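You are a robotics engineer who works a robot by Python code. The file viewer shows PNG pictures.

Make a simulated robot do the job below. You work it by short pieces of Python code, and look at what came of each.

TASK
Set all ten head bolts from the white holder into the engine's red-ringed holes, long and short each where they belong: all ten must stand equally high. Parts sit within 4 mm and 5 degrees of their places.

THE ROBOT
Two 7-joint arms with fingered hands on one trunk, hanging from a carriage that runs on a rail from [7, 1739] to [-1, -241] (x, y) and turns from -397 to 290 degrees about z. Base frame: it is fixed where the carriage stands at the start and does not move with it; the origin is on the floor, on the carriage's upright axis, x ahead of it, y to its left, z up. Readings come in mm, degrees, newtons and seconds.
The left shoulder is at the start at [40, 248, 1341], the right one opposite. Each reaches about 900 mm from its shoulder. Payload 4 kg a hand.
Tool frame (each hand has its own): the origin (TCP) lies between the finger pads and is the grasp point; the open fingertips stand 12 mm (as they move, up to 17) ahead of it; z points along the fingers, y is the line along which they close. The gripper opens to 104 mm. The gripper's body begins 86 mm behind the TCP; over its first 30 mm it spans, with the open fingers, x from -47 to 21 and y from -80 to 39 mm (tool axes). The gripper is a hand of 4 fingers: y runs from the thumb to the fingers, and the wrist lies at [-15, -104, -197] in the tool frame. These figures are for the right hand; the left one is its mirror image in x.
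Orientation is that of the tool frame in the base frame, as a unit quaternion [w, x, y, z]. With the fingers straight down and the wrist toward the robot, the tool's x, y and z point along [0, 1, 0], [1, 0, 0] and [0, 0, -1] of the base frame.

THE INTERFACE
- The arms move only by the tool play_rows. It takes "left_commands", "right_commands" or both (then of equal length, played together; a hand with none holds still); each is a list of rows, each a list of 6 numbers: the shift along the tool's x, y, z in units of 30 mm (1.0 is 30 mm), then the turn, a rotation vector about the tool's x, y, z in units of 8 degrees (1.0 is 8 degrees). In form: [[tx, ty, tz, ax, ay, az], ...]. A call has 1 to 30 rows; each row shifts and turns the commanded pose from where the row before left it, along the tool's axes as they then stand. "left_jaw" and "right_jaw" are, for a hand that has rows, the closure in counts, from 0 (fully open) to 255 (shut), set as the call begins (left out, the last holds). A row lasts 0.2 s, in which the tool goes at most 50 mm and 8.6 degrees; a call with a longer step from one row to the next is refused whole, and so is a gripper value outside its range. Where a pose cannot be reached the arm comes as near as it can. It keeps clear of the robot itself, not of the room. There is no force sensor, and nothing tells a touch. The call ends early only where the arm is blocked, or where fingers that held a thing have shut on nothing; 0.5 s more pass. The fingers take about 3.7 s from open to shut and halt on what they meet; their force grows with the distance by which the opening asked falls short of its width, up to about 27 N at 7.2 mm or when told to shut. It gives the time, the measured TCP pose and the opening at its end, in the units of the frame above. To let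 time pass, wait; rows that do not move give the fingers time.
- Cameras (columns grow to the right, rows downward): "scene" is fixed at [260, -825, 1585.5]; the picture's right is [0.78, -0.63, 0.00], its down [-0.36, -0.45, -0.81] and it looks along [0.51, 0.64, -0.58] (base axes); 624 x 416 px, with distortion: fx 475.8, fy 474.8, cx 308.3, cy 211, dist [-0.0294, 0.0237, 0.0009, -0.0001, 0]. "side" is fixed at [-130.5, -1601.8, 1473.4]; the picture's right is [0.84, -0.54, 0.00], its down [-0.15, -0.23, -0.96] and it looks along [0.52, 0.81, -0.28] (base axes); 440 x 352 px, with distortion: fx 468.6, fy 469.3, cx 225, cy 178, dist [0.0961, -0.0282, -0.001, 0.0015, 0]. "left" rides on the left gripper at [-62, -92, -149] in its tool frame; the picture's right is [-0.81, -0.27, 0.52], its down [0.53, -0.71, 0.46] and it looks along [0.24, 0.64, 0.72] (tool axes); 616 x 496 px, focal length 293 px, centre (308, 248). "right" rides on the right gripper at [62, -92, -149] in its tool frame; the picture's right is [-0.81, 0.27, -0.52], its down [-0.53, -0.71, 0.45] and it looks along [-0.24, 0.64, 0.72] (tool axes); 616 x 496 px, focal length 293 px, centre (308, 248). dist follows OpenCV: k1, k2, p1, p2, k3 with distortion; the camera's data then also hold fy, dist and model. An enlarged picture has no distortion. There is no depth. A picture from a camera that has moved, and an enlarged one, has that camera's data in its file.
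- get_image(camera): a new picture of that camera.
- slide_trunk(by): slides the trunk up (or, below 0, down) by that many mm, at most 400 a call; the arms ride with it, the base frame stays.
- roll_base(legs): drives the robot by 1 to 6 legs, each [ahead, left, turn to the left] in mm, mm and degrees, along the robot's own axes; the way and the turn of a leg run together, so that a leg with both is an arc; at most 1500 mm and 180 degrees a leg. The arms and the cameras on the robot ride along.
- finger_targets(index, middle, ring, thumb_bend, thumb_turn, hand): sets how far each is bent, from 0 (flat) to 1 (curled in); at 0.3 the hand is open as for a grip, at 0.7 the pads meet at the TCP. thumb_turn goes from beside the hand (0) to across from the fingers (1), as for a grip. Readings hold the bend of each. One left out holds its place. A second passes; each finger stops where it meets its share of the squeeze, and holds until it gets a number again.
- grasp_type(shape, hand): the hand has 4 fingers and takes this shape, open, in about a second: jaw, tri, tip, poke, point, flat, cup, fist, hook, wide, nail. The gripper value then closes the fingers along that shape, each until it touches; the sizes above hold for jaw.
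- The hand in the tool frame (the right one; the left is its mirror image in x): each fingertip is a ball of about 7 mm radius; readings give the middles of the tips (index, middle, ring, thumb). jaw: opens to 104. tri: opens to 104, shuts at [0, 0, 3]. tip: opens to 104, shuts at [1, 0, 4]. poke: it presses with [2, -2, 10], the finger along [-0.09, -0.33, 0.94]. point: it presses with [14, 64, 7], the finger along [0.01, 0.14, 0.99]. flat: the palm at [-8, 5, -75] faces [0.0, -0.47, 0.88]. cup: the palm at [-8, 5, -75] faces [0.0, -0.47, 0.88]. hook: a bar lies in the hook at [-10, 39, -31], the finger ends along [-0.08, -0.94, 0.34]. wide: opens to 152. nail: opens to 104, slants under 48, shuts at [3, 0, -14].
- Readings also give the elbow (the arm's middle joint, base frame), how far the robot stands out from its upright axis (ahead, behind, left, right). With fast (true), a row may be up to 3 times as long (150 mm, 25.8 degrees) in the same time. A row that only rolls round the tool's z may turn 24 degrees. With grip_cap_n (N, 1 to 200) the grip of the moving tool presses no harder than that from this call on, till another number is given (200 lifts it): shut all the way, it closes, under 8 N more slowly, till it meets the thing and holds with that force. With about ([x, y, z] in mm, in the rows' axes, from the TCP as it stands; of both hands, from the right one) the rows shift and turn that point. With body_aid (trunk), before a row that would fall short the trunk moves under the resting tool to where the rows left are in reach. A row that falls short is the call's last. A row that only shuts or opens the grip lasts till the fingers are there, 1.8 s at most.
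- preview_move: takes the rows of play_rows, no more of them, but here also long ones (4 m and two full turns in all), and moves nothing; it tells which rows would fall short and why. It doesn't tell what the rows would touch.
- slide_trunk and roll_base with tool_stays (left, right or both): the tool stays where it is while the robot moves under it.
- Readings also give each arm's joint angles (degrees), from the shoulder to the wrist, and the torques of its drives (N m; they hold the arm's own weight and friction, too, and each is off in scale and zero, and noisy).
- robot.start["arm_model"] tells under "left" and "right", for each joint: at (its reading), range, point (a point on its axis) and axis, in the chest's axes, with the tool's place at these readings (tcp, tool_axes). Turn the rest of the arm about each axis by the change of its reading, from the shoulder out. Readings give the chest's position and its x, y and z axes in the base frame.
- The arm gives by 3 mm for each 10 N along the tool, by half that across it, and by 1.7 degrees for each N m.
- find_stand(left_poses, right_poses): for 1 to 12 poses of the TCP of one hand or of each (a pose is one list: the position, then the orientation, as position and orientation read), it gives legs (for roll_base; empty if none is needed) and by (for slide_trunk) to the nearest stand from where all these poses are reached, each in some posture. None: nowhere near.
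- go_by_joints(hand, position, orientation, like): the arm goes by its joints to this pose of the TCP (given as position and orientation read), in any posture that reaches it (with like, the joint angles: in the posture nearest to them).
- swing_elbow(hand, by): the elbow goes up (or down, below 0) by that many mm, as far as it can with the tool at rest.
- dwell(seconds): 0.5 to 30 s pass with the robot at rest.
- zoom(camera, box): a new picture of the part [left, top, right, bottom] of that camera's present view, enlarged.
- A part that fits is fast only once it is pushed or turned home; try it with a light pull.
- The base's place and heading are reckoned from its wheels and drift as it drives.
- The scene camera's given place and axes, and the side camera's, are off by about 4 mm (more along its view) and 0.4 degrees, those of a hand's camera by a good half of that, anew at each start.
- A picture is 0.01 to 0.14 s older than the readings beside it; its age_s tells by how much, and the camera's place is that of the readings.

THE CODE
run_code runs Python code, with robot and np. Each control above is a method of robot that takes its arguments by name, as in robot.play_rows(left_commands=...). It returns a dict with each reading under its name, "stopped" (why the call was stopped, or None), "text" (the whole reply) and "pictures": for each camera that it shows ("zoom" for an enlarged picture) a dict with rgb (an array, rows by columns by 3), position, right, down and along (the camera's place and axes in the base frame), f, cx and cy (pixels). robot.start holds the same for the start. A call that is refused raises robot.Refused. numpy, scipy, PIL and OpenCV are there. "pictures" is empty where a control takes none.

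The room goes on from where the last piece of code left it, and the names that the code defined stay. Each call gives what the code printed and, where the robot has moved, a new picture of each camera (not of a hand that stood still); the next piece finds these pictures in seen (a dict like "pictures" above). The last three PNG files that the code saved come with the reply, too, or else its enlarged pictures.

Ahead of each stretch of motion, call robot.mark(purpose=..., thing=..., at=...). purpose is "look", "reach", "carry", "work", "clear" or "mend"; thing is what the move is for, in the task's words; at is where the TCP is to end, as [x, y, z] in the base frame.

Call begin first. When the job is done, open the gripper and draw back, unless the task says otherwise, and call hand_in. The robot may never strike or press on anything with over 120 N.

Request:
begin()

```text
The code runs in /workdir/runs/start0.
time_s: 0.0
left_position: [547.5, 62.2, 1199.7]
left_orientation: [0.0, 0.707, 0.707, 0.0]
left_gripper_width: 103.8
left_shape: jaw
left_bend: [0.3, 0.3, 0.3, 0.3, 0.97]
left_fingertips: [[-6.5, 57.6, 2.8], [11.6, 58.8, 4.5], [27.9, 59.8, -0.9], [-0.1, -58.9, 1.9]]
left_joint angles: [43.0, -0.8, -26.9, 109.5, 2.3, -115.2, 27.8]
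left_joint torques: [17.67, -2.74, 1.61, 6.08, -0.2, 0.59, 0.23]
left_elbow: [280.5, 231.9, 1124.8]
right_position: [362.6, -392.7, 1160.4]
right_orientation: [0.0, 0.706, 0.708, 0.001]
right_gripper_width: 103.8
right_shape: jaw
right_bend: [0.3, 0.3, 0.3, 0.3, 0.97]
right_fingertips: [[6.0, 57.7, 3.3], [-10.7, 58.5, 4.2], [-27.6, 59.2, -0.4], [0.1, -58.6, 1.7]]
right_joint angles: [13.5, 146.7, -35.3, 143.8, 76.3, -10.6, 57.9]
right_joint torques: [5.22, 8.02, 3.45, -3.73, -0.08, 0.52, -0.16]
right_elbow: [0.6, -441.5, 1600.4]
trunk travel left (down, up): [-463.0, 300.0]
robot x, y, heading: [-0.2, 1.1, -0.1]
stands out: [623.0, 94.0, 312.0, 520.0]
chest position: [0.7, -0.2, 1341.6]
chest axes: [[1.0, 0.0, 0.0], [0.0, 1.0, 0.0], [0.0, 0.0, 1.0]]
at 0 s; pictures: scene, right, left, side
```

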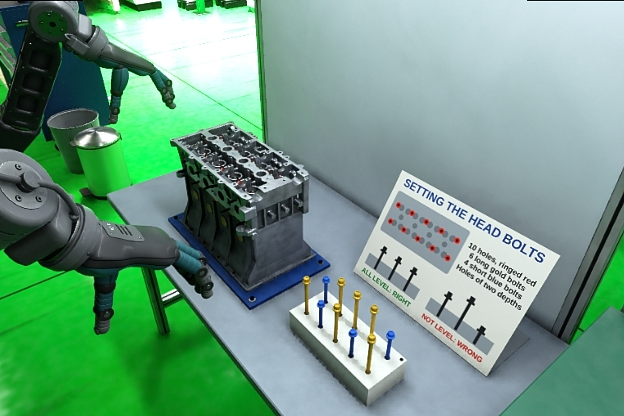

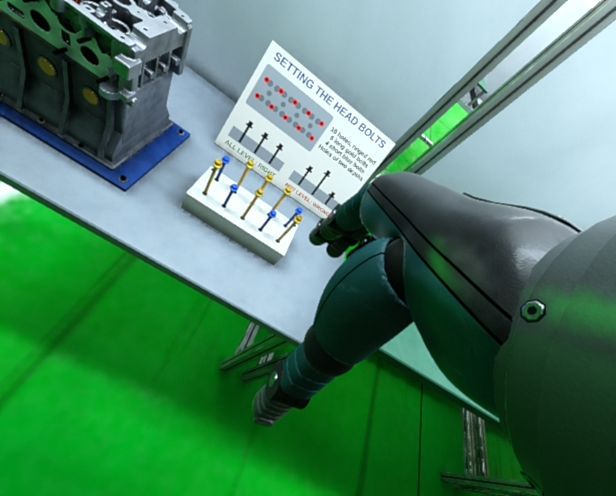

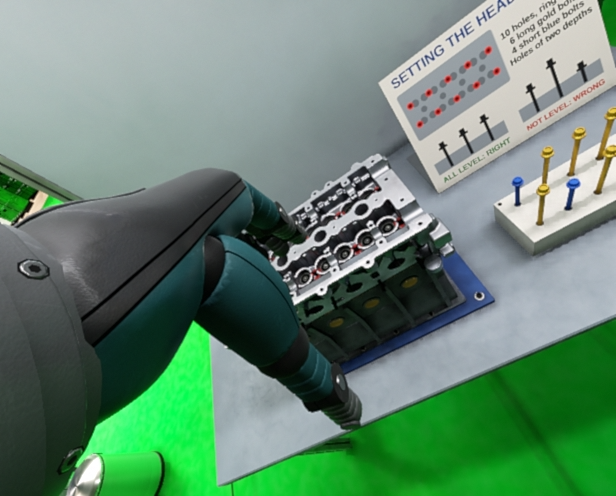

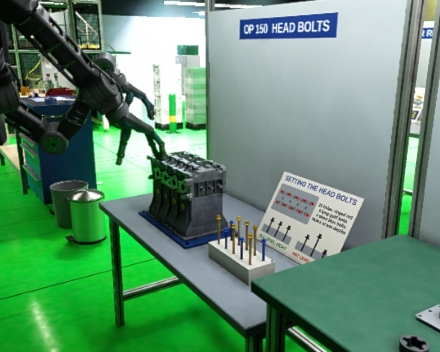

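```python
import numpy as np, cv2, json
from PIL import Image
print(robot.start.keys())
for k,v in robot.start['pictures'].items():
    print(k,{a:b for a,b in v.items() if a!='rgb'})
print(json.dumps(robot.start['arm_model']))
def Z(cam,box,name=None):
    r=robot.zoom(camera=cam,box=box)
    p=r['pictures']['zoom']
    if name: Image.fromarray(np.asarray(p['rgb']).astype(np.uint8)).save(name)
    return p
z1=Z('scene',[160,110,320,230],'z1.png'); print({a:b for a,b in z1.items() if a!='rgb'}, z1['rgb'].shape)
z2=Z('scene',[275,265,425,415],'z2.png')
z3=Z('scene',[350,160,570,380],'z3.png')
```

```text
dict_keys(['stopped', 'text', 'time_s', 'left_position', 'left_orientation', 'left_gripper_width', 'left_shape', 'left_bend', 'left_fingertips', 'left_joint angles', 'left_joint torques', 'left_elbow', 'right_position', 'right_orientation', 'right_gripper_width', 'right_shape', 'right_bend', 'right_fingertips', 'right_joint angles', 'right_joint torques', 'right_elbow', 'trunk travel left (down, up)', 'robot x, y, heading', 'stands out', 'chest position', 'chest axes', 'pictures', 'arm_model'])
scene {'position': array([ 260. , -825. , 1585.5]), 'right': array([ 0.78  , -0.6258,  0.    ]), 'down': array([-0.3633, -0.4528, -0.8142]), 'along': array([ 0.5096,  0.6351, -0.5805]), 'f': 475.8, 'cx': 308.3, 'cy': 211.0, 'fy': 474.8, 'dist': array([-0.0294,  0.0237,  0.0009, -0.0001,  0.    ]), 'model': 'radial', 'age_s': 0.1}
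right {'position': array([ 270.1, -331.2, 1309.6]), 'right': array([ 0.2769, -0.8112,  0.515 ]), 'down': array([-0.7133, -0.5327, -0.4555]), 'along': array([ 0.6438, -0.2412, -0.7261]), 'f': 292.6, 'cx': 308.0, 'cy': 248.0, 'age_s': 0.084}
left {'position': array([4.5450e+02, 4.0000e-01, 1.3488e+03]), 'right': array([-0.2742, -0.8117, -0.5157]), 'down': array([-0.7135,  0.5312, -0.4568]), 'along': array([ 0.6448,  0.2427, -0.7249]), 'f': 292.6, 'cx': 308.0, 'cy': 248.0, 'age_s': 0.107}
side {'position': array([ -130.5, -1601.8,  1473.4]), 'right': array([ 0.8405, -0.5419,  0.    ]), 'down': array([-0.1494, -0.2318, -0.9612]), 'along': array([ 0.5209,  0.8079, -0.2758]), 'f': 468.6, 'cx': 225.0, 'cy': 178.0, 'fy': 469.3, 'dist': array([ 0.0961, -0.0282, -0.001 ,  0.0015,  0.    ]), 'model': 'radial', 'age_s': 0.08}
{"left": {"at": [43.04, -0.78, -26.86, 109.47, 2.26, -115.17, 27.81], "range": [[-66.0, 170.0], [-23.0, 147.0], [-147.0, 147.0], [2.0, 144.0], [-164.0, 164.0], [-115.0, 115.0], [-172.0, 172.0]], "point": [[40.0, 176.5, 0.0], [40.0, 248.3, 0.0], [106.4, 246.9, -71.1], [281.4, 229.9, -218.2], [350.9, 177.5, -140.7], [442.5, 76.8, 55.8], [475.7, 76.8, 11.8]], "axis": [[0.0, -1.0, 0.0], [0.7309, 0.0, 0.6825], [-0.6824, 0.0137, 0.7308], [-0.3385, -0.892, -0.2994], [-0.3833, 0.4214, -0.8219], [-0.3721, -0.8849, -0.2801], [-0.6021, 0.0004, 0.7984]], "slides": [false, false, false, false, false, false, false], "tcp": [547.1, 61.7, -141.4], "tool_axes": [[-0.0004, 1.0, -0.0008], [1.0, 0.0004, 0.0003], [0.0003, -0.0008, -1.0]]}, "right": {"at": [13.47, 146.67, -35.33, 143.81, 76.26, -10.65, 57.86], "range": [[-66.0, 170.0], [-23.0, 147.0], [-147.0, 147.0], [2.0, 144.0], [-164.0, 164.0], [-115.0, 115.0], [-172.0, 172.0]], "point": [[40.0, -176.5, 0.0], [40.0, -248.3, 0.0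], [21.0, -301.7, 79.1], [3.5, -441.4, 260.0], [96.8, -445.6, 190.1], [256.8, -407.8, 16.6], [289.8, -407.7, -27.4]], "axis": [[0.0, -1.0, 0.0], [-0.9725, 0.0, -0.233], [-0.1946, -0.5494, 0.8126], [0.458, 0.6816, 0.5706], [0.6692, 0.1581, -0.7261], [0.6772, -0.532, 0.5083], [0.6012, 0.0017, -0.7991]], "slides": [false, false, false, false, false, false, false], "tcp": [361.0, -392.4, -180.7], "tool_axes": [[-0.001, 1.0, 0.0014], [1.0, 0.001, -0.0008], [-0.0008, 0.0014, -1.0]]}}
{'position': array([ 260. , -825. , 1585.5]), 'right': array([ 0.78  , -0.6258,  0.    ]), 'down': array([-0.3633, -0.4528, -0.8142]), 'along': array([ 0.5096,  0.6351, -0.5805]), 'f': 1631.0, 'cx': 547.0, 'cy': 348.4, 'age_s': 0.1} (414, 624, 3)
at 0 s; pictures: z1.png, z2.png, z3.png
```

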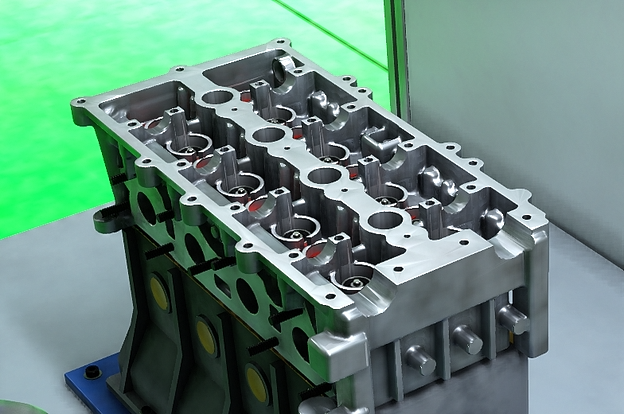

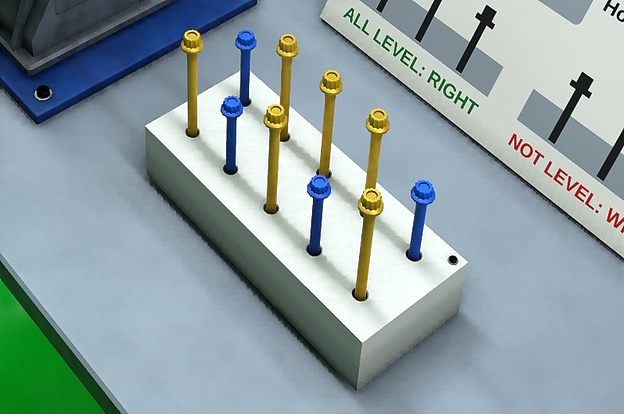

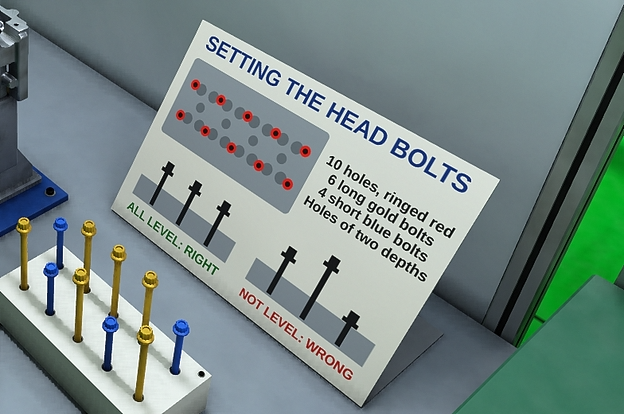

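```python
z4=Z('left',[260,140,460,320],'z4.png')
z5=Z('left',[480,90,616,260],'z5.png')
z6=Z('right',[170,140,320,270],'z6.png')
```

```text
at 0 s; pictures: z4.png, z5.png, z6.png
```

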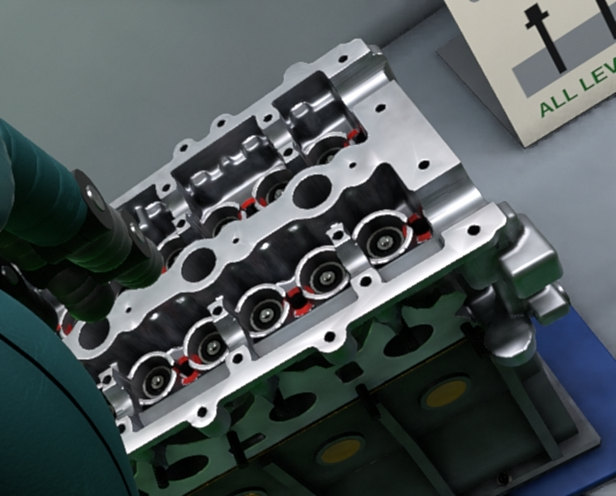

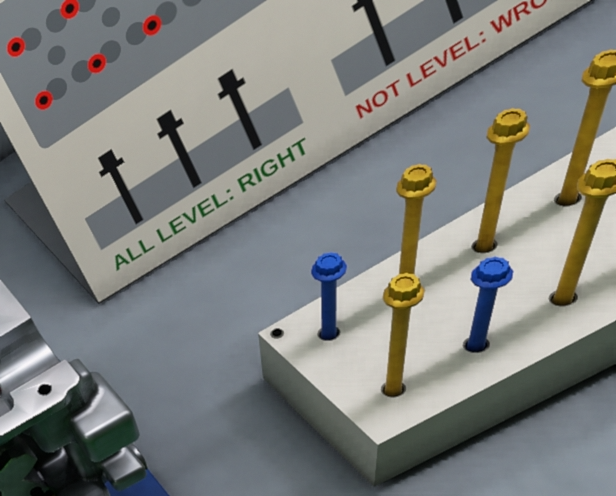

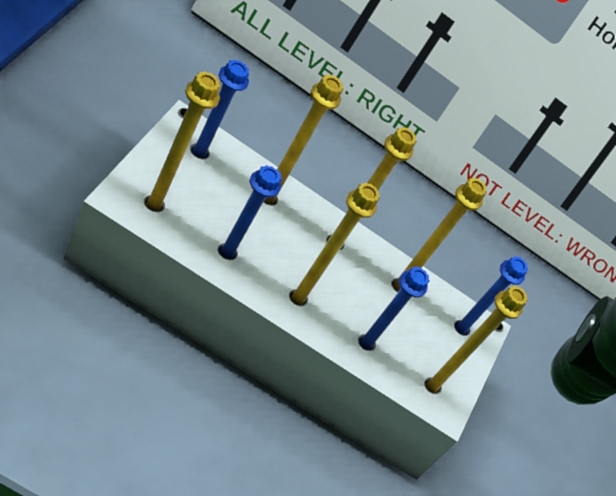

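```python
z7=Z('side',[135,140,235,250],'z7.png')
z8=Z('side',[200,205,285,290],'z8.png')
z9=Z('scene',[185,125,289,205],'z9.png')
```

```text
at 0 s; pictures: z7.png, z8.png, z9.png
```

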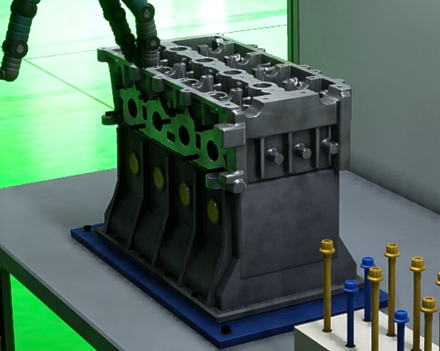

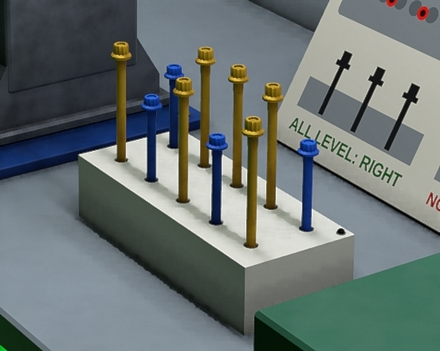

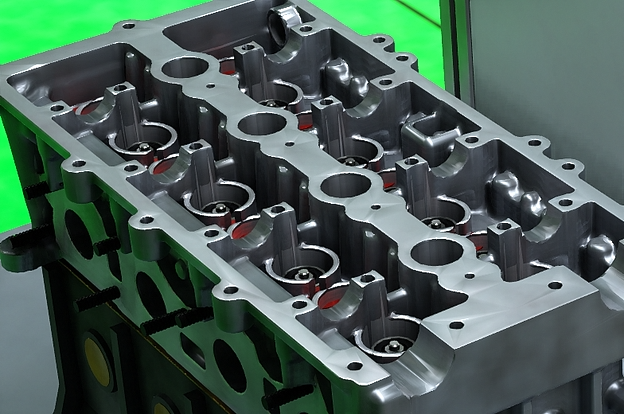

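```python
def ray(p,u,v):
    f=p['f']; fy=p.get('fy',f)
    x=(u-p['cx'])/f; y=(v-p['cy'])/fy
    if 'dist' in p:
        K=np.array([[f,0,p['cx']],[0,fy,p['cy']],[0,0,1]])
        x,y=cv2.undistortPoints(np.array([[[u,v]]],float),K,np.array(p['dist'])).ravel()
    d=np.array(p['right'])*x+np.array(p['down'])*y+np.array(p['along'])
    return np.array(p['position'],float),d/np.linalg.norm(d)
def tri(obs):
    A=np.zeros((3,3));b=np.zeros(3);R=[]
    for p,u,v in obs:
        o,d=ray(p,u,v);M=np.eye(3)-np.outer(d,d);A+=M;b+=M@o;R.append((o,M))
    X=np.linalg.solve(A,b)
    return X,[round(float(np.linalg.norm(M@(X-o))),1) for o,M in R]
def proj(p,X):
    X=np.atleast_2d(np.array(X,float))-np.array(p['position'])
    c=np.stack([X@np.array(p['right']),X@np.array(p['down']),X@np.array(p['along'])],1)
    x=c[:,0]/c[:,2];y=c[:,1]/c[:,2]
    if 'dist' in p:
        k1,k2,p1,p2,k3=p['dist'];r2=x*x+y*y;k=1+k1*r2+k2*r2*r2+k3*r2**3
        x,y=x*k+2*p1*x*y+p2*(r2+2*x*x),y*k+p1*(r2+2*y*y)+2*p2*x*y
    return np.stack([p['cx']+p['f']*x,p['cy']+p.get('fy',p['f'])*y],1)
def onz(p,u,v,z):
    o,d=ray(p,u,v);return o+d*(z-o[2])/d[2]
np.set_printoptions(precision=1,suppress=True,linewidth=160)
names=['A0','A1','A2','A3','A4','B0','B1','B2','B3','B4']
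h2=[(191,37),(231,102),(275,112),(319,183),(371,197),(245,36),(287,41),(330,77),(378,116),(423,187)]
h6=[(205,81),(267,174),(366,193),(417,277),(514,295),(236,68),(329,84),(403,136),(474,187),(516,264)]
h8=[(121,45),(152,97),(183,81),(216,137),(253,120),(174,67),(206,50),(238,68),(273,86),(309,142)]
h5={'A0':(404,284),'A1':(493,267),'A2':(602,172),'B0':(329,261),'B1':(417,175),'B2':(510,119)}
for i,n in enumerate(names):
    o=[(z2,*h2[i]),(z6,*h6[i]),(z8,*h8[i])]
    if n in h5:o.append((z5,*h5[n]))
    print(n,*tri(o), tri(o[:2])[0], tri([o[1],o[3]]) if n in h5 else '')
b2=[(192,132),(231,170),(271,209),(314,251),(360,295),(246,102),(285,137),None,None,(414,256)]
b6=[(154,204),(228,252),(299,298),(367,343),(433,386),(200,152),(271,198),None,None,(462,327)]
for i,n in enumerate(names):
    if b2[i]: print('base',n,*tri([(z2,*b2[i]),(z6,*b6[i])]))
print('corner bottom',tri([(z2,357,391),(z6,417,479)]),tri([(z2,146,174),(z6,65,258),(z5,375,485)]))
print('engine top')
for a,b in [((398,269),(424,164)),((464,243),(381,107)),((330,296),(473,230)),((527,217),(343,58)),((385,220),(312,190)),((324,175),(198,265))]:
    print(*tri([(z1,*a),(z4,*b)]))
```

```text
A0 [ 721.4 -236.8  869.9] [4.6, 3.1, 1.8, 4.6] [ 729.5 -231.7  864.1] (array([ 713.5, -235. ,  877.2]), [0.8, 0.8])
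A1 [ 721.1 -286.8  837.9] [4.8, 3.4, 1.8, 5.1] [ 729.1 -282.2  831.8] (array([ 712.4, -284. ,  846.4]), [0.8, 0.8])
A2 [ 720.7 -336.6  869.2] [4.7, 3.0, 1.4, 4.6] [ 728.5 -333.3  863.7] (array([ 713. , -333.3,  876.2]), [0.9, 0.9])
A3 [ 724.8 -384.   833.7] [3.0, 0.7, 2.5] [ 728.1 -384.   831.1] 
A4 [ 725.1 -434.   865.9] [2.6, 0.8, 1.9] [ 728.4 -434.2  863. ] 
B0 [ 777.4 -237.7  838. ] [4.8, 3.3, 2.0, 4.4] [ 786.2 -232.4  832. ] (array([ 768.4, -235.8,  846.3]), [0.6, 0.6])
B1 [ 777.1 -287.4  869.7] [4.9, 3.6, 1.6, 4.9] [ 786.3 -282.4  863.2] (array([ 767.3, -284.5,  877.6]), [0.4, 0.4])
B2 [ 776.3 -337.3  870. ] [4.8, 3.7, 2.1, 4.8] [ 784.9 -333.2  864.4] (array([ 766.5, -333.5,  878.4]), [0.4, 0.4])
B3 [ 781.8 -384.2  866.1] [2.9, 1.0, 2.1] [ 785.6 -384.   863.2] 
B4 [ 782.  -434.2  833.7] [2.5, 0.8, 1.9] [ 785.2 -434.3  831.1] 
base A0 [ 728.7 -233.2  755.9] [1.5, 1.5]
base A1 [ 729.1 -284.1  754.6] [1.1, 1.1]
base A2 [ 728.  -334.8  755.5] [1.0, 1.0]
base A3 [ 727.5 -385.2  755. ] [0.9, 0.9]
base A4 [ 727.2 -435.5  755. ] [1.0, 1.0]
base B0 [ 788.5 -233.3  752.5] [1.6, 1.6]
base B1 [ 787.1 -285.4  754.6] [1.4, 1.4]
base B4 [ 785.  -435.8  754. ] [0.6, 0.6]
corner bottom (array([ 700.8, -465.3,  694.4]), [0.9, 0.9]) (array([ 693.4, -208. ,  705.9]), [4.3, 1.9, 4.4])
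engine top
[754.  -46.3 993.4] [4.0, 4.0]
[808.4 -47.3 993. ] [3.9, 3.9]
[700.7 -45.2 993.5] [4.2, 4.2]
[863.2 -47.7 993.1] [4.0, 4.0]
[783.1  11.5 993.5] [3.8, 3.8]
[784.2  93.  992.8] [4.2, 4.2]
at 0 s; pictures: none, as the robot has not moved
```

```python
za=Z('side',[205,208,245,248],'za.png')
zb=Z('right',[200,150,250,200],'zb.png')
zc=Z('scene',[295,270,355,320],'zc.png')
for z in (za,zb,zc): print(z['f'],z['cx'],z['cy'])
```

```text
4126.4 219.9 -263.5
2902.6 1131.4 972.2
3924.0 174.0 -487.8
at 0 s; pictures: za.png, zb.png, zc.png
```

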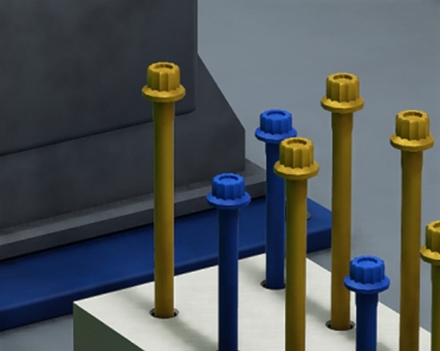

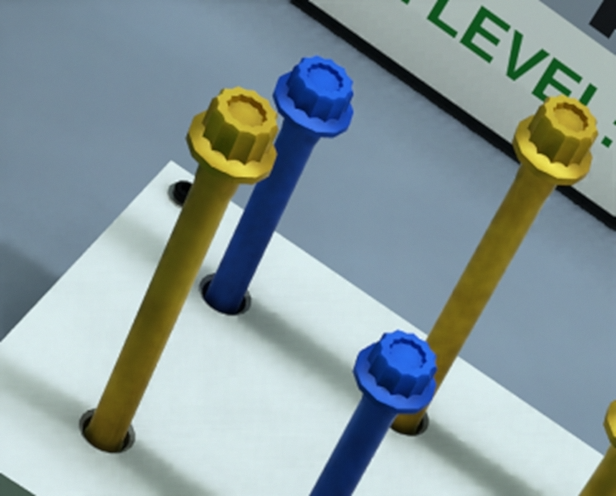

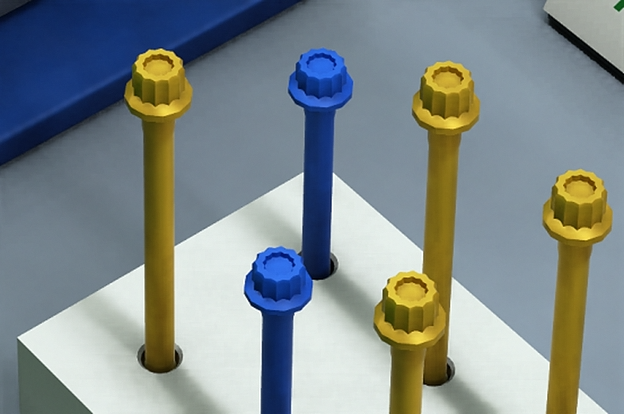

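```python
from scipy.spatial.transform import Rotation as Rot
from scipy.optimize import least_squares
AM=robot.start['arm_model']['right']
def fk(q,am=AM):
    R=np.eye(3);t=np.zeros(3);pts=[]
    for i in range(7):
        p=np.array(am['point'][i]);a=np.array(am['axis'][i]);a=a/np.linalg.norm(a)
        pts.append(R@p+t)
        Ri=Rot.from_rotvec(a*np.radians(q[i]-am['at'][i])).as_matrix()
        t=R@(p-Ri@p)+t;R=R@Ri
    return R@np.array(am['tcp'])+t,R@np.array(am['tool_axes']).T,pts
RD=np.array([[0,1,0],[1,0,0],[0,0,-1.]])
def Rz(a):return Rot.from_euler('z',a,degrees=True).as_matrix()
lo=np.array([r[0] for r in AM['range']]);hi=np.array([r[1] for r in AM['range']])
def ik(P,R,q0,th=0,y0=0,zc=1341.6,w=0.02):
    Pc=Rz(-th)@(np.array(P)-[0,y0,zc]);Rc=Rz(-th)@R
    def f(q):
        p,r,_=fk(q)
        return np.r_[p-Pc,200*Rot.from_matrix(r@Rc.T).as_rotvec(),w*(q-q0)]
    s=least_squares(f,np.clip(q0,lo+.01,hi-.01),bounds=(lo,hi))
    p,r,pts=fk(s.x)
    return s.x,np.linalg.norm(s.fun[:6]),Rz(th)@pts[3]+[0,y0,zc]
q=np.array(AM['at'])
for t in np.linspace(0,1,8):
    P=np.array([362,-393,1160])*(1-t)+t*np.array([725,-235,930])
    q,e,el=ik(P,RD,q);print(P,q,round(e,1),el)
q1=q
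for TH in (45,60):
    q=q1
    for th in np.linspace(0,TH,5):
        q,e,el=ik([725,-235,930],RD,q,th)
    print('th',TH,q,e,el)
    for P,yaw in [([725,-235,855],0),([785,-435,825],0),([785,-435,825],-20),([785,-200,1180],0),([745,-30,1180],0),([745,-30,1020],0),([823,298,1180],0),([823,298,1180],20),([823,298,1020],20)]:
        q,e,el=ik(P,Rz(yaw)@RD,q,TH);print(P,yaw,q,round(e,1),el)
# sign position
S=robot.start['pictures']
print(tri([(S['scene'],354,271),(S['left'],438,192),(S['right'],216,141)]))
print(tri([(S['scene'],403,170),(S['left'],378,83),(S['right'],273,40)]))
print(onz(S['scene'],487,376,697))
```

```text
[ 362. -393. 1160.] [ 13.6 146.  -35.3 143.7  75.4 -11.3  58.4] 0.0 [   3.3 -444.7 1599.1]
[ 413.9 -370.4 1127.1] [  3.3 129.2 -22.7 137.6  61.5 -25.7  70.2] 0.0 [  57.  -507.3 1538.7]
[ 465.7 -347.9 1094.3] [-18.3 124.7  -3.8 129.5  54.7 -30.3  77.9] 0.0 [ 126.6 -516.2 1505.8]
[ 517.6 -325.3 1061.4] [-38.2 129.8  11.2 119.7  50.8 -29.4  85.9] 0.0 [ 195.2 -493.5 1490. ]
[ 569.4 -302.7 1028.6] [-52.3 137.6  20.  108.4  50.6 -26.9  90.4] 0.0 [ 252.8 -459.4 1469.5]
[ 621.3 -280.1  995.7] [-62.9 146.4  24.4  95.2  54.5 -23.2  90.9] 0.0 [ 299.7 -417.3 1442.8]
[ 673.1 -257.6  962.9] [-66.  147.   26.   90.7  49.9 -19.2  94.9] 45.8 [ 306.6 -413.6 1430. ]
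[ 725. -235.  930.] [-66.  147.   25.8  89.7  42.  -16.4 102.8] 106.8 [ 306.6 -413.7 1430. ]
th 45 [-21.1 113.2 -41.9 100.5  12.2 -20.1 134. ] 0.02560927714869937 [ 463.3 -321.  1435. ]
[725, -235, 855] 0 [-24.3  95.7 -32.9  91.1  15.6 -23.7 116.6] 0.0 [ 454.5 -355.6 1345.1]
[785, -435, 825] 0 [ -8.1  79.6 -49.4  44.7  -3.5  11.9 124.2] 0.0 [ 432.4 -364.  1258. ]
[785, -435, 825] -20 [ -1.   82.6 -57.9  52.7  69.9  -9.5  69.5] 0.2 [ 439.8 -361.7 1274. ]
[785, -200, 1180] 0 [ 17.6 122.7 -41.5  99.8  89.1 -38.7  51.2] 0.0 [ 386.2 -366.4 1499.5]
[745, -30, 1180] 0 [-10.7 130.8 -11.4 107.5  83.1 -43.5  80. ] 0.0 [ 428.5 -275.4 1540. ]
[745, -30, 1020] 0 [-37.  120.4  -1.1 103.9  55.1 -40.1 102.4] 0.0 [ 489.  -258.4 1453.8]
[823, 298, 1180] 0 [-66.  147.   47.8  61.4  83.  -54.2  78. ] 45.7 [ 505.   -68.9 1438.5]
[823, 298, 1180] 20 [-66.  147.   45.5  58.6  92.7 -44.5  54.5] 30.4 [ 505.5  -69.4 1437.4]
[823, 298, 1020] 20 [-66.  147.   26.1  72.4  76.6 -23.5  83.6] 81.0 [ 509.3  -75.7 1430.1]
th 60 [  6.7 116.1 -85.7 103.  -22.2 -20.4 172. ] 0.03829987951634256 [ 493.4 -251.7 1456.3]
[725, -235, 855] 0 [  6.5 103.6 -86.9  93.6 -23.2 -23.7 172. ] 0.0 [ 512.5 -254.  1388.1]
[785, -435, 825] 0 [ 128.   127.  -147.    40.2  -60.3   23.8  142.9] 0.1 [ 404.3 -334.5 1209.2]
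[785, -435, 825] -20 [ 131.9  127.1 -147.    37.9  -78.9   22.9  172. ] 23.7 [ 408.8 -326.5 1200.6]
[785, -200, 1180] 0 [ 170.   138.6 -102.   103.5 -148.6  100.3  172. ] 42.7 [ 424.1 -236.1 1120.3]
[745, -30, 1180] 0 [ 170.   147.  -115.7  119.7 -145.2   93.6  172. ] 118.6 [ 392.4 -216.7 1086.1]
[745, -30, 1020] 0 [ 170.   147.  -124.9   98.8 -142.6   84.5  172. ] 109.4 [ 392.6 -212.2 1084. ]
[823, 298, 1180] 0 [ 170.   124.8 -147.    92.7 -102.6   42.   172. ] 250.4 [ 471.8 -231.2 1168.1]
[823, 298, 1180] 20 [ 170.   120.9 -147.    95.  -104.2   47.8  172. ] 206.1 [ 483.  -233.8 1187. ]
[823, 298, 1020] 20 [ 170.   147.  -147.    98.3 -125.5   43.4  172. ] 201.3 [ 390.1 -202.3 1078. ]
(array([ 945.9, -161.1,  710.7]), [3.5, 4.7, 3.3])
(array([1097. , -161.1,  966.8]), [4.8, 4.6, 3.3])
[ 955.9 -577.8  697. ]
at 0 s; pictures: none, as the robot has not moved
```

```python
def ik_best(P,R,q0,th=0,y0=0,zc=1341.6):
    Pc=Rz(-th)@(np.array(P)-[0,y0,zc]);Rc=Rz(-th)@R
    def f(q):
        p,r,_=fk(q)
        m=np.minimum(q-lo,hi-q)
        return np.r_[p-Pc,200*Rot.from_matrix(r@Rc.T).as_rotvec(),0.05*np.maximum(0,45-m),0.002*(q-q0)]
    s=least_squares(f,np.clip(q0,lo+.01,hi-.01),bounds=(lo,hi),max_nfev=150)
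    p,r,pts=fk(s.x)
    return s.x,np.linalg.norm(s.fun[:6]),Rz(th)@pts[3]+[0,y0,zc]
q0=np.array([45,45,0,80,0,-70,30.])
for TH,y0,zc in ((30,80,1341),(45,50,1341),(60,0,1341)):
    print('TH',TH,y0,zc)
    for P,yaw in [([725,-235,855],0),([785,-435,825],0),([785,-435,825],-20),([785,-200,1180],0),([745,-30,1180],0),([745,-30,1020],0),([823,298,1180],0),([823,298,1180],20),([823,298,1020],0)]:
        q,e,el=ik_best(P,Rz(yaw)@RD,q0,TH,y0,zc);print(P,yaw,q,round(e,1),el,round(np.minimum(q-lo,hi-q).min()))
```

```text
TH 30 80 1341
[725, -235, 855] 0 [ -3.7  36.7  18.8  79.   29.5 -52.1  10.7] 0.0 [ 270.9 -283.6 1085.6] 60
[785, -435, 825] 0 [ 33.3  49.6  24.5  10.6  52.1 -35.2 -49.4] 14.7 [ 402.1 -269.7 1189. ] 9
[785, -435, 825] -20 [ 34.7  48.4  15.4  11.4  36.7 -29.9 -12.2] 2.1 [ 407.1 -258.3 1185.9] 9
[785, -200, 1180] 0 [ 33.7  81.2 -21.2  87.1  63.1 -70.3  31.6] 0.0 [ 367.9 -362.6 1306.7] 45
[745, -30, 1180] 0 [ 97.1  73.3 -93.   98.5  61.4 -72.9  59.1] 0.0 [ 415.3 -315.7 1354.5] 42
[745, -30, 1020] 0 [ 32.1  61.2 -34.1  95.   36.6 -70.3  54.7] 0.0 [ 394.3 -297.6 1209.1] 45
[823, 298, 1180] 0 [ 91.6   0.2 -77.1  10.9  52.1 -65.1  45.3] 6.3 [ 425.1   72.2 1356.9] 9
[823, 298, 1180] 20 [ 92.2   6.7 -84.5  17.8  70.7 -59.4  24.5] 0.3 [ 444.5   41.  1356.2] 16
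[823, 298, 1020] 0 [ 77.   -0.1 -66.4  10.6  35.7 -52.3  51.7] 14.2 [ 420.5   69.4 1280.1] 9
TH 45 50 1341
[725, -235, 855] 0 [-17.8  25.   45.7  88.   27.5 -55.6   4.1] 0.0 [ 267.9 -255.4 1063.3] 48
[785, -435, 825] 0 [  2.3  49.7  60.6  25.2  48.  -43.6 -46.6] 0.1 [ 407.2 -268.7 1152.6] 23
[785, -435, 825] -20 [ -4.5  43.9  53.9  40.4  31.5 -40.7  -4.4] 0.0 [ 376.5 -268.2 1123.8] 38
[785, -200, 1180] 0 [-26.5  63.1  56.6  97.5  50.4 -84.6  24.6] 0.0 [ 388.4 -338.5 1222.6] 30
[745, -30, 1180] 0 [-23.9  79.7  36.  109.4  53.7 -83.7  56.4] 0.0 [ 436.5 -320.7 1294.3] 31
[745, -30, 1020] 0 [-17.6  68.4  13.4 105.9  37.3 -70.3  60.4] 0.0 [ 415.2 -316.4 1224.7] 38
[823, 298, 1180] 0 [  98.5   33.5 -102.2   48.9   67.1  -71.5   65.3] 0.0 [ 514.2   -4.7 1377.1] 44
[823, 298, 1180] 20 [ 84.5  38.6 -71.4  53.9  54.1 -70.7  40.6] 0.0 [ 522.9  -32.7 1324.9] 44
[823, 298, 1020] 0 [ 61.   22.6 -36.8  42.8  13.1 -71.1  54.3] 0.0 [ 478.2   24.7 1214.1] 41
TH 60 0 1341
[725, -235, 855] 0 [-24.8  14.   63.7  93.7  27.4 -56.9   1.6] 0.0 [ 267.8 -243.6 1055.7] 37
[785, -435, 825] 0 [-20.4  38.9  83.4  40.4  48.9 -47.6 -41.1] 0.0 [ 393.1 -270.8 1121.1] 38
[785, -435, 825] -20 [-21.   34.   77.6  50.8  30.6 -44.2  -4.4] 0.0 [ 371.7 -265.7 1103.3] 45
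[785, -200, 1180] 0 [-31.3  47.2  78.  104.2  41.8 -94.4  17.8] 0.0 [ 410.2 -303.4 1168.3] 21
[745, -30, 1180] 0 [-31.5  58.1  58.7 116.3  42.  -97.7  47.4] 0.0 [ 453.4 -289.9 1205.4] 17
[745, -30, 1020] 0 [-26.2  40.5  42.4 112.7  24.2 -82.4  43.7] 0.0 [ 389.9 -274.2 1121.6] 31
[823, 298, 1180] 0 [ 101.4   54.1 -103.4   61.9   63.   -76.    71.6] 0.0 [ 553.3  -28.8 1376.2] 39
[823, 298, 1180] 20 [ 88.4  59.9 -81.3  66.1  59.1 -70.9  49.1] 0.0 [ 559.5  -58.5 1340.3] 44
[823, 298, 1020] 0 [ 63.   49.4 -62.   57.3  37.2 -71.8  71. ] 0.0 [ 539.7  -19.5 1248.9] 43
at 0 s; pictures: none, as the robot has not moved
```

```python
def quat(R):
    x,y,z,w=Rot.from_matrix(R).as_quat();return [float(w),float(x),float(y),float(z)]
def qR(q): return Rot.from_quat([q[1],q[2],q[3],q[0]]).as_matrix()
P0=[680,-300,1030]
qg,e,el=ik_best(P0,RD,np.array([20,45,10,85,30,-70,15.]));print(qg,e,el)
for t in np.linspace(0,1,9):
    p,r,pts=fk(np.array(AM['at'])*(1-t)+t*qg);print(p+[0,0,1341.6],r[:,2].round(2),pts[3]+[0,0,1341.6])
q=qg
for th in np.linspace(0,55,6):
    q,e,el=ik(P0,RD,q,th);print(th,q,round(e,1),el)
print(robot.find_stand(right_poses=[[785,-435,825]+quat(RD),[823,298,1170]+quat(RD),[823,298,1020]+quat(RD),[745,-30,1170]+quat(RD)])['text'])
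```

```text
[ 42.9  35.1 -32.8  81.7  34.7 -70.2  22.3] 0.00023459575337071728 [ 246.3 -421.  1157.7]
[ 361.  -392.4 1160.9] [-0.  0. -1.] [   3.5 -441.4 1601.6]
[ 413.7 -417.5 1167.6] [ 0.1 -0.  -1. ] [   3.  -498.6 1547. ]
[ 463.7 -441.2 1168.1] [ 0.2 -0.  -1. ] [  13.5 -541.1 1482.2]
[ 510.8 -459.2 1160. ] [ 0.2 -0.1 -1. ] [  35.6 -566.4 1412.4]
[ 554.8 -466.4 1142.3] [ 0.2 -0.1 -1. ] [  68.3 -573.  1342.8]
[ 595.5 -457.4 1116.2] [ 0.2 -0.1 -1. ] [ 109.3 -560.5 1278.6]
[ 631.9 -427.7 1085.2] [ 0.2 -0.  -1. ] [ 155.4 -529.6 1224.2]
[ 661.3 -374.9 1054.5] [ 0.1 -0.  -1. ] [ 202.6 -482.2 1183.2]
[ 680. -300. 1030.] [ 0.  0. -1.] [ 246.3 -421.  1157.7]
0.0 [ 42.9  35.1 -32.8  81.7  34.7 -70.2  22.3] 0.0 [ 246.3 -421.  1157.7]
11.0 [ 28.1  51.2 -21.8  93.5  39.1 -69.6  28.9] 0.0 [ 256.5 -453.5 1168.1]
22.0 [ -0.9  57.6   7.2 102.7  40.9 -69.4  30.5] 0.0 [ 259.3 -460.8 1170.7]
33.0 [-22.6  45.8  37.8 109.3  38.8 -73.8  22.7] 0.0 [ 252.9 -424.9 1135.9]
44.0 [-34.4  33.5  58.2 113.1  40.3 -75.1  15.8] 0.0 [ 246.7 -386.6 1121.2]
55.0 [-42.1  22.   74.  113.9  44.3 -74.3   9.5] 0.0 [ 240.8 -349.  1120.8]
legs: [[0.3, 70.9, 0.0], [0.0, 0.0, 60.0]]
by: -200.0
at 0 s; pictures: scene, side
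```

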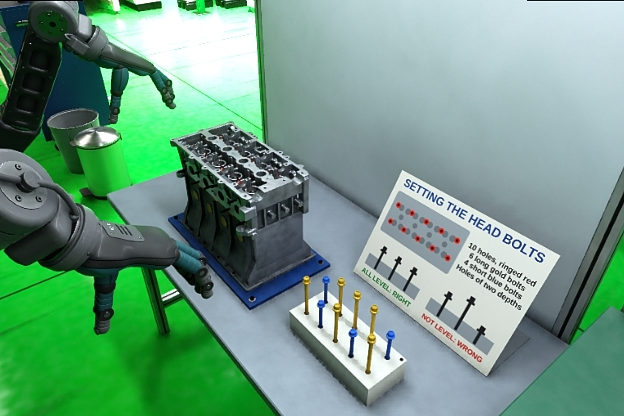

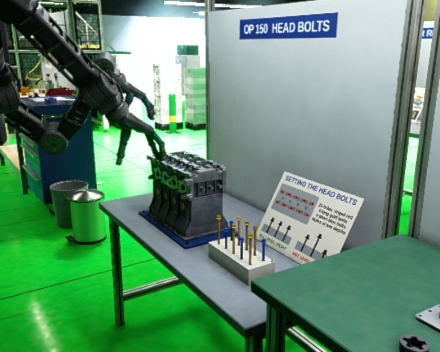

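```python
L0=[Z('left',b) for b in ([340,190,440,270],[290,215,390,295],[300,150,400,230],[490,140,590,220],[536,100,616,200])]
R0=[Z('right',b) for b in ([190,145,270,209],[240,175,320,239],[180,180,300,276],[60,0,200,112])]
robot.mark(purpose='reach',thing='long head bolt in the white holder',at=[785,-283,860])
r=robot.grasp_type(shape='tri',hand='right');print(r['right_fingertips'],r['right_bend'])
r=robot.go_by_joints(hand='right',position=P0,orientation=quat(RD),like=[float(x) for x in qg]);print(r['text'])
```

```text
[[9.2, 57.9, 2.5], [-8.7, 59.5, 4.0], [-24.1, -7.4, -50.9], [0.1, -58.6, 1.7]] [0.31, 0.3, 0.92, 0.3, 0.97]
time_s: 5.5
left_position: [547.4, 62.1, 1199.6]
left_orientation: [0.0, 0.707, 0.707, 0.0]
left_gripper_width: 103.8
left_shape: jaw
left_bend: [0.3, 0.3, 0.3, 0.3, 0.97]
left_fingertips: [[-6.5, 57.6, 2.8], [11.6, 58.8, 4.5], [27.9, 59.8, -0.9], [-0.1, -58.9, 1.9]]
left_joint angles: [43.0, -0.8, -26.9, 109.5, 2.2, -115.1, 27.8]
left_joint torques: [17.84, -3.17, 1.61, 5.75, -0.19, 0.56, 0.28]
left_elbow: [280.5, 231.9, 1124.8]
right_position: [680.2, -300.0, 1030.0]
right_orientation: [-0.001, 0.707, 0.707, 0.002]
right_gripper_width: 101.8
right_shape: tri
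right_bend: [0.31, 0.3, 0.95, 0.3, 0.97]
right_fingertips: [[9.2, 57.9, 2.5], [-8.7, 59.5, 4.0], [-24.7, -6.5, -53.9], [0.9, -58.4, 2.6]]
right_joint angles: [43.1, 35.4, -33.3, 81.8, 35.1, -69.9, 22.7]
right_joint torques: [21.18, 4.72, 5.96, 5.19, -0.27, 0.85, -0.1]
right_elbow: [247.1, -425.0, 1159.5]
trunk travel left (down, up): [-463.0, 300.0]
robot x, y, heading: [-0.2, 1.1, -0.1]
stands out: [756.0, 94.0, 312.0, 503.0]
chest position: [0.6, -0.2, 1341.9]
chest axes: [[1.0, 0.0, -0.0001], [0.0, 1.0, 0.0], [0.0001, 0.0, 1.0]]
at 6 s; pictures: scene, right, side, 022_zoom.png, 023_zoom.png, 024_zoom.png
```

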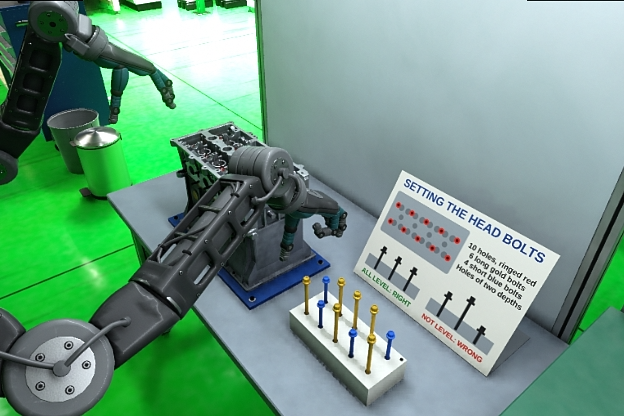

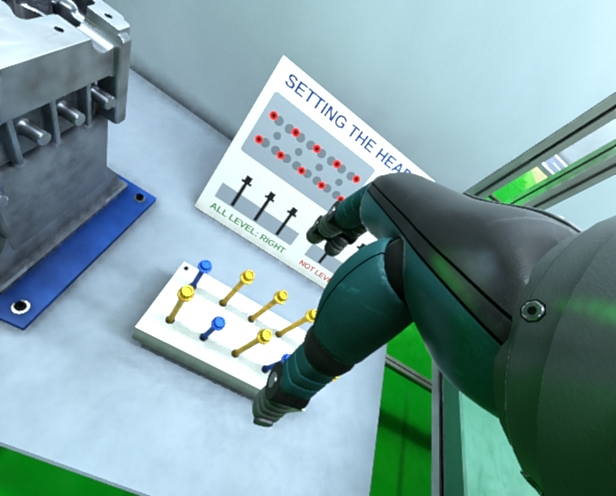

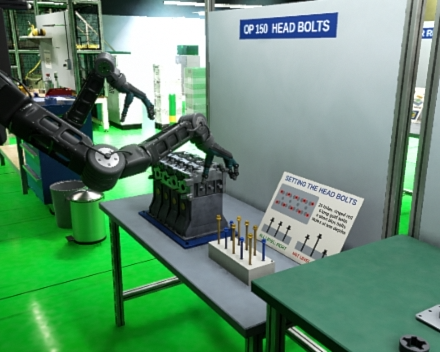

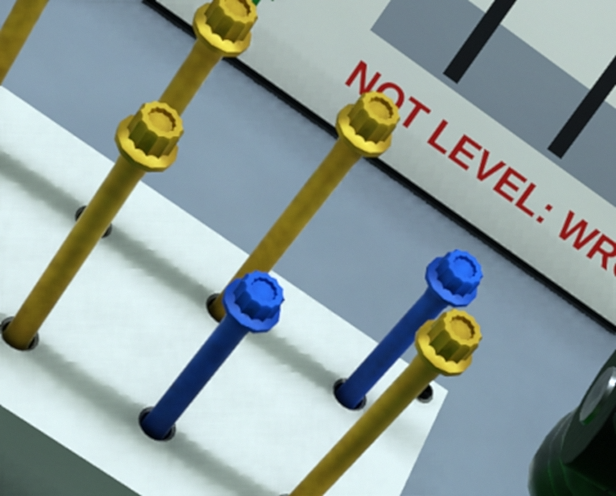

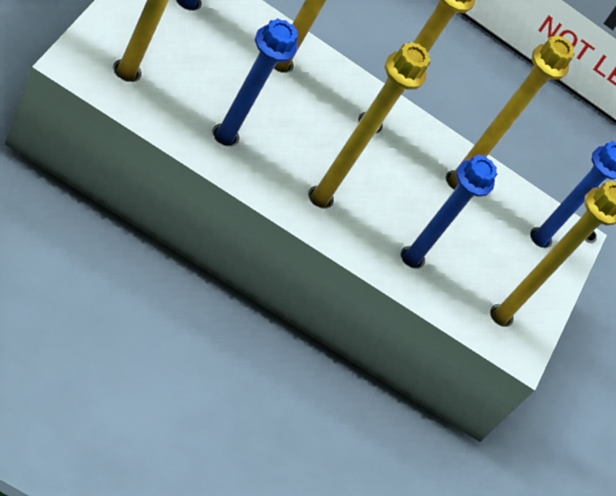

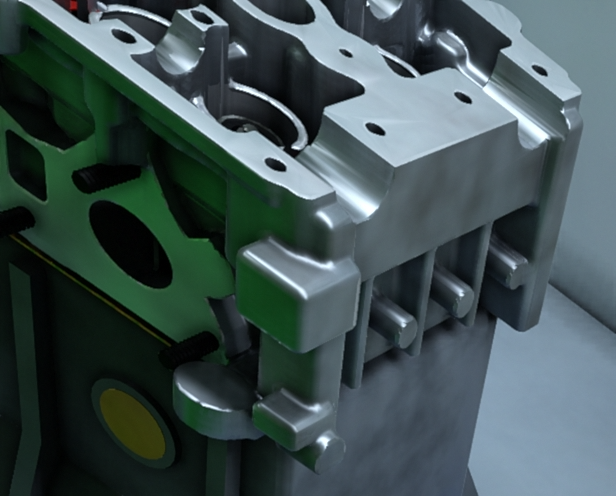

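```python
st=r
def pose(r): return np.array(r['right_position'],float),qR(r['right_orientation'])
R1=[Z('right',b,f'r1_{i}.png') for i,b in enumerate(([150,245,290,358],[0,0,150,120],[0,180,190,333]))]
print({a:b for a,b in R1[0].items() if a!='rgb'})
rr=robot.zoom(camera='right',box=[150,245,290,358]);print(rr.keys(),rr['text'])
np.set_printoptions(precision=4)
for p,s in ((R0[0],robot.start),(R1[0],st)):
    P,R=pose(s);print(R.T@(p['position']-P),R.T@p['right'],R.T@p['down'],R.T@p['along'],p['right'],p['position'])
np.set_printoptions(precision=1)
```

```text
{'position': array([ 588.5, -239.5, 1178.4]), 'right': array([ 0.3, -0.8,  0.5]), 'down': array([-0.7, -0.5, -0.5]), 'along': array([ 0.6, -0.2, -0.7]), 'f': 1284.3, 'cx': 694.3, 'cy': 13.2, 'age_s': 0.086}
dict_keys(['stopped', 'text', '4.39 times; it has an f, cx and cy of its own', 'pictures']) 4.39 times; it has an f, cx and cy of its own
[  61.9722  -92.1143 -149.2432] [-0.8113  0.2753 -0.5158] [-0.5313 -0.7154  0.4537] [-0.244   0.6421  0.7267] [ 0.2769 -0.8112  0.515 ] [ 270.1 -331.2 1309.6]
[  61.1294  -91.4902 -148.2715] [-0.8088  0.2747 -0.52  ] [-0.5345 -0.7119  0.4554] [-0.2451  0.6463  0.7227] [ 0.274 -0.811  0.517] [ 588.5 -239.5 1178.4]
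at 6 s; pictures: r1_0.png, r1_1.png, r1_2.png
```

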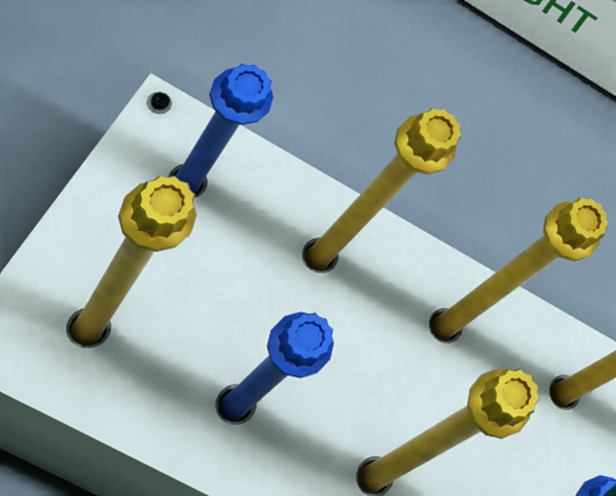

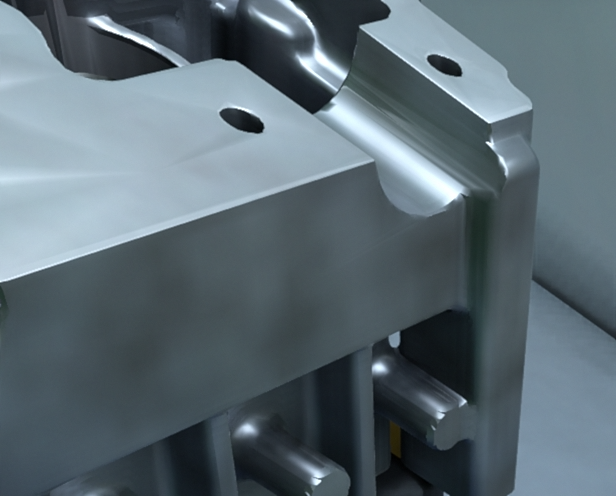

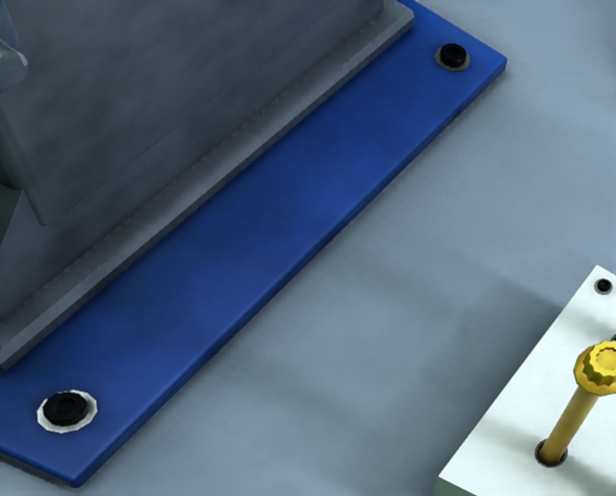

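```python
robot.mark(purpose='reach',thing='long head bolt in the white holder',at=[785,-283,860])
r=robot.roll_base(legs=[[0,0,55]],tool_stays='right');print(r['text']);st=r
R2=[Z('right',b,f'r2_{i}.png') for i,b in enumerate(([150,245,290,358],[0,0,150,120],[0,180,190,333]))]
```

```text
time_s: 9.0
left_position: [493.5, 243.3, 1198.7]
left_orientation: [0.001, 0.575, 0.818, -0.001]
left_gripper_width: 103.8
left_shape: jaw
left_bend: [0.3, 0.3, 0.3, 0.3, 0.97]
left_fingertips: [[-6.5, 57.6, 2.8], [11.6, 58.8, 4.5], [27.9, 59.8, -0.9], [-0.1, -58.9, 1.9]]
left_joint angles: [43.0, -0.8, -26.9, 109.5, 2.3, -115.2, 27.8]
left_joint torques: [18.36, -3.27, 1.3, 5.84, -0.19, 0.58, 0.34]
left_elbow: [187.9, 314.1, 1122.1]
right_position: [680.0, -298.0, 1030.9]
right_orientation: [0.0, 0.704, 0.71, 0.003]
right_gripper_width: 101.8
right_shape: tri
right_bend: [0.31, 0.3, 0.95, 0.3, 0.97]
right_fingertips: [[9.2, 57.9, 2.5], [-8.7, 59.5, 4.0], [-24.7, -6.5, -53.9], [0.9, -58.4, 2.6]]
right_joint angles: [8.0, 67.9, -9.8, 101.0, 46.4, -62.4, 38.2]
right_joint torques: [13.14, 12.07, 7.58, 2.5, -0.29, 0.58, -0.2]
right_elbow: [268.4, -486.9, 1219.4]
trunk travel left (down, up): [-463.0, 300.0]
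robot x, y, heading: [1.0, 2.6, 19.8]
stands out: [623.0, 94.0, 312.0, 620.0]
chest position: [0.7, -0.2, 1341.7]
chest axes: [[0.9408, 0.3389, 0.0], [-0.3389, 0.9408, 0.0], [0.0, 0.0, 1.0]]
cut short: leg 1
at 9 s; pictures: scene, left, side, r2_0.png, r2_1.png, r2_2.png
```

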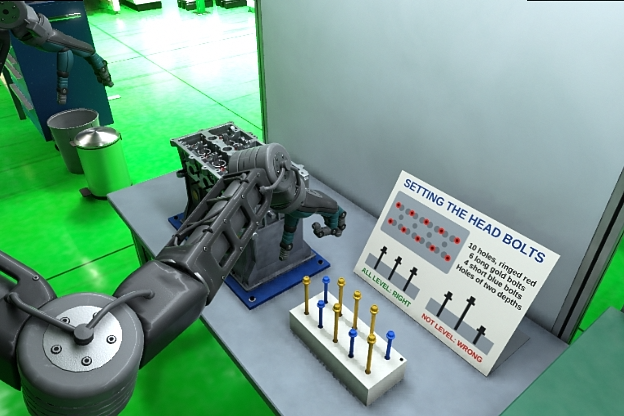

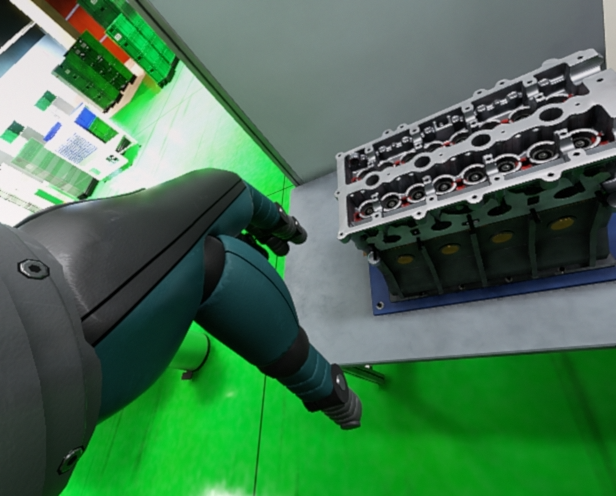

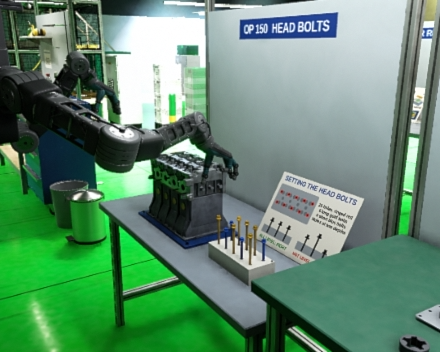

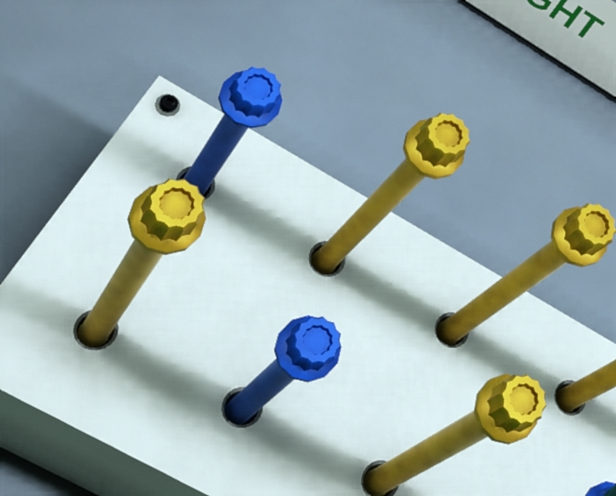

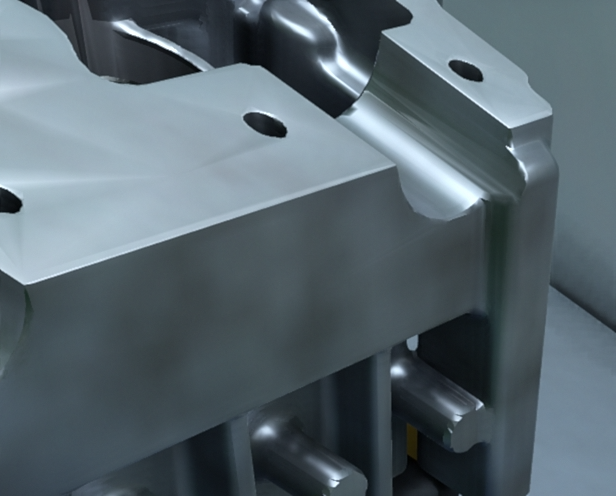

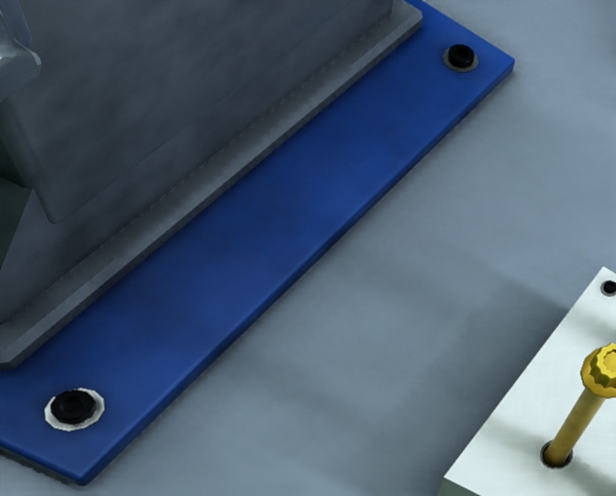

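```python
print(r['stopped'],[k for k in r.keys()])
L1=[Z('left',b,f'l1_{i}.png') for i,b in enumerate(([330,125,460,230],[410,90,540,195],[486,50,616,175]))]
```

```text
None ['stopped', 'text', 'time_s', 'left_position', 'left_orientation', 'left_gripper_width', 'left_shape', 'left_bend', 'left_fingertips', 'left_joint angles', 'left_joint torques', 'left_elbow', 'right_position', 'right_orientation', 'right_gripper_width', 'right_shape', 'right_bend', 'right_fingertips', 'right_joint angles', 'right_joint torques', 'right_elbow', 'trunk travel left (down, up)', 'robot x, y, heading', 'stands out', 'chest position', 'chest axes', 'cut short', 'pictures']
at 9 s; pictures: l1_0.png, l1_1.png, l1_2.png
```

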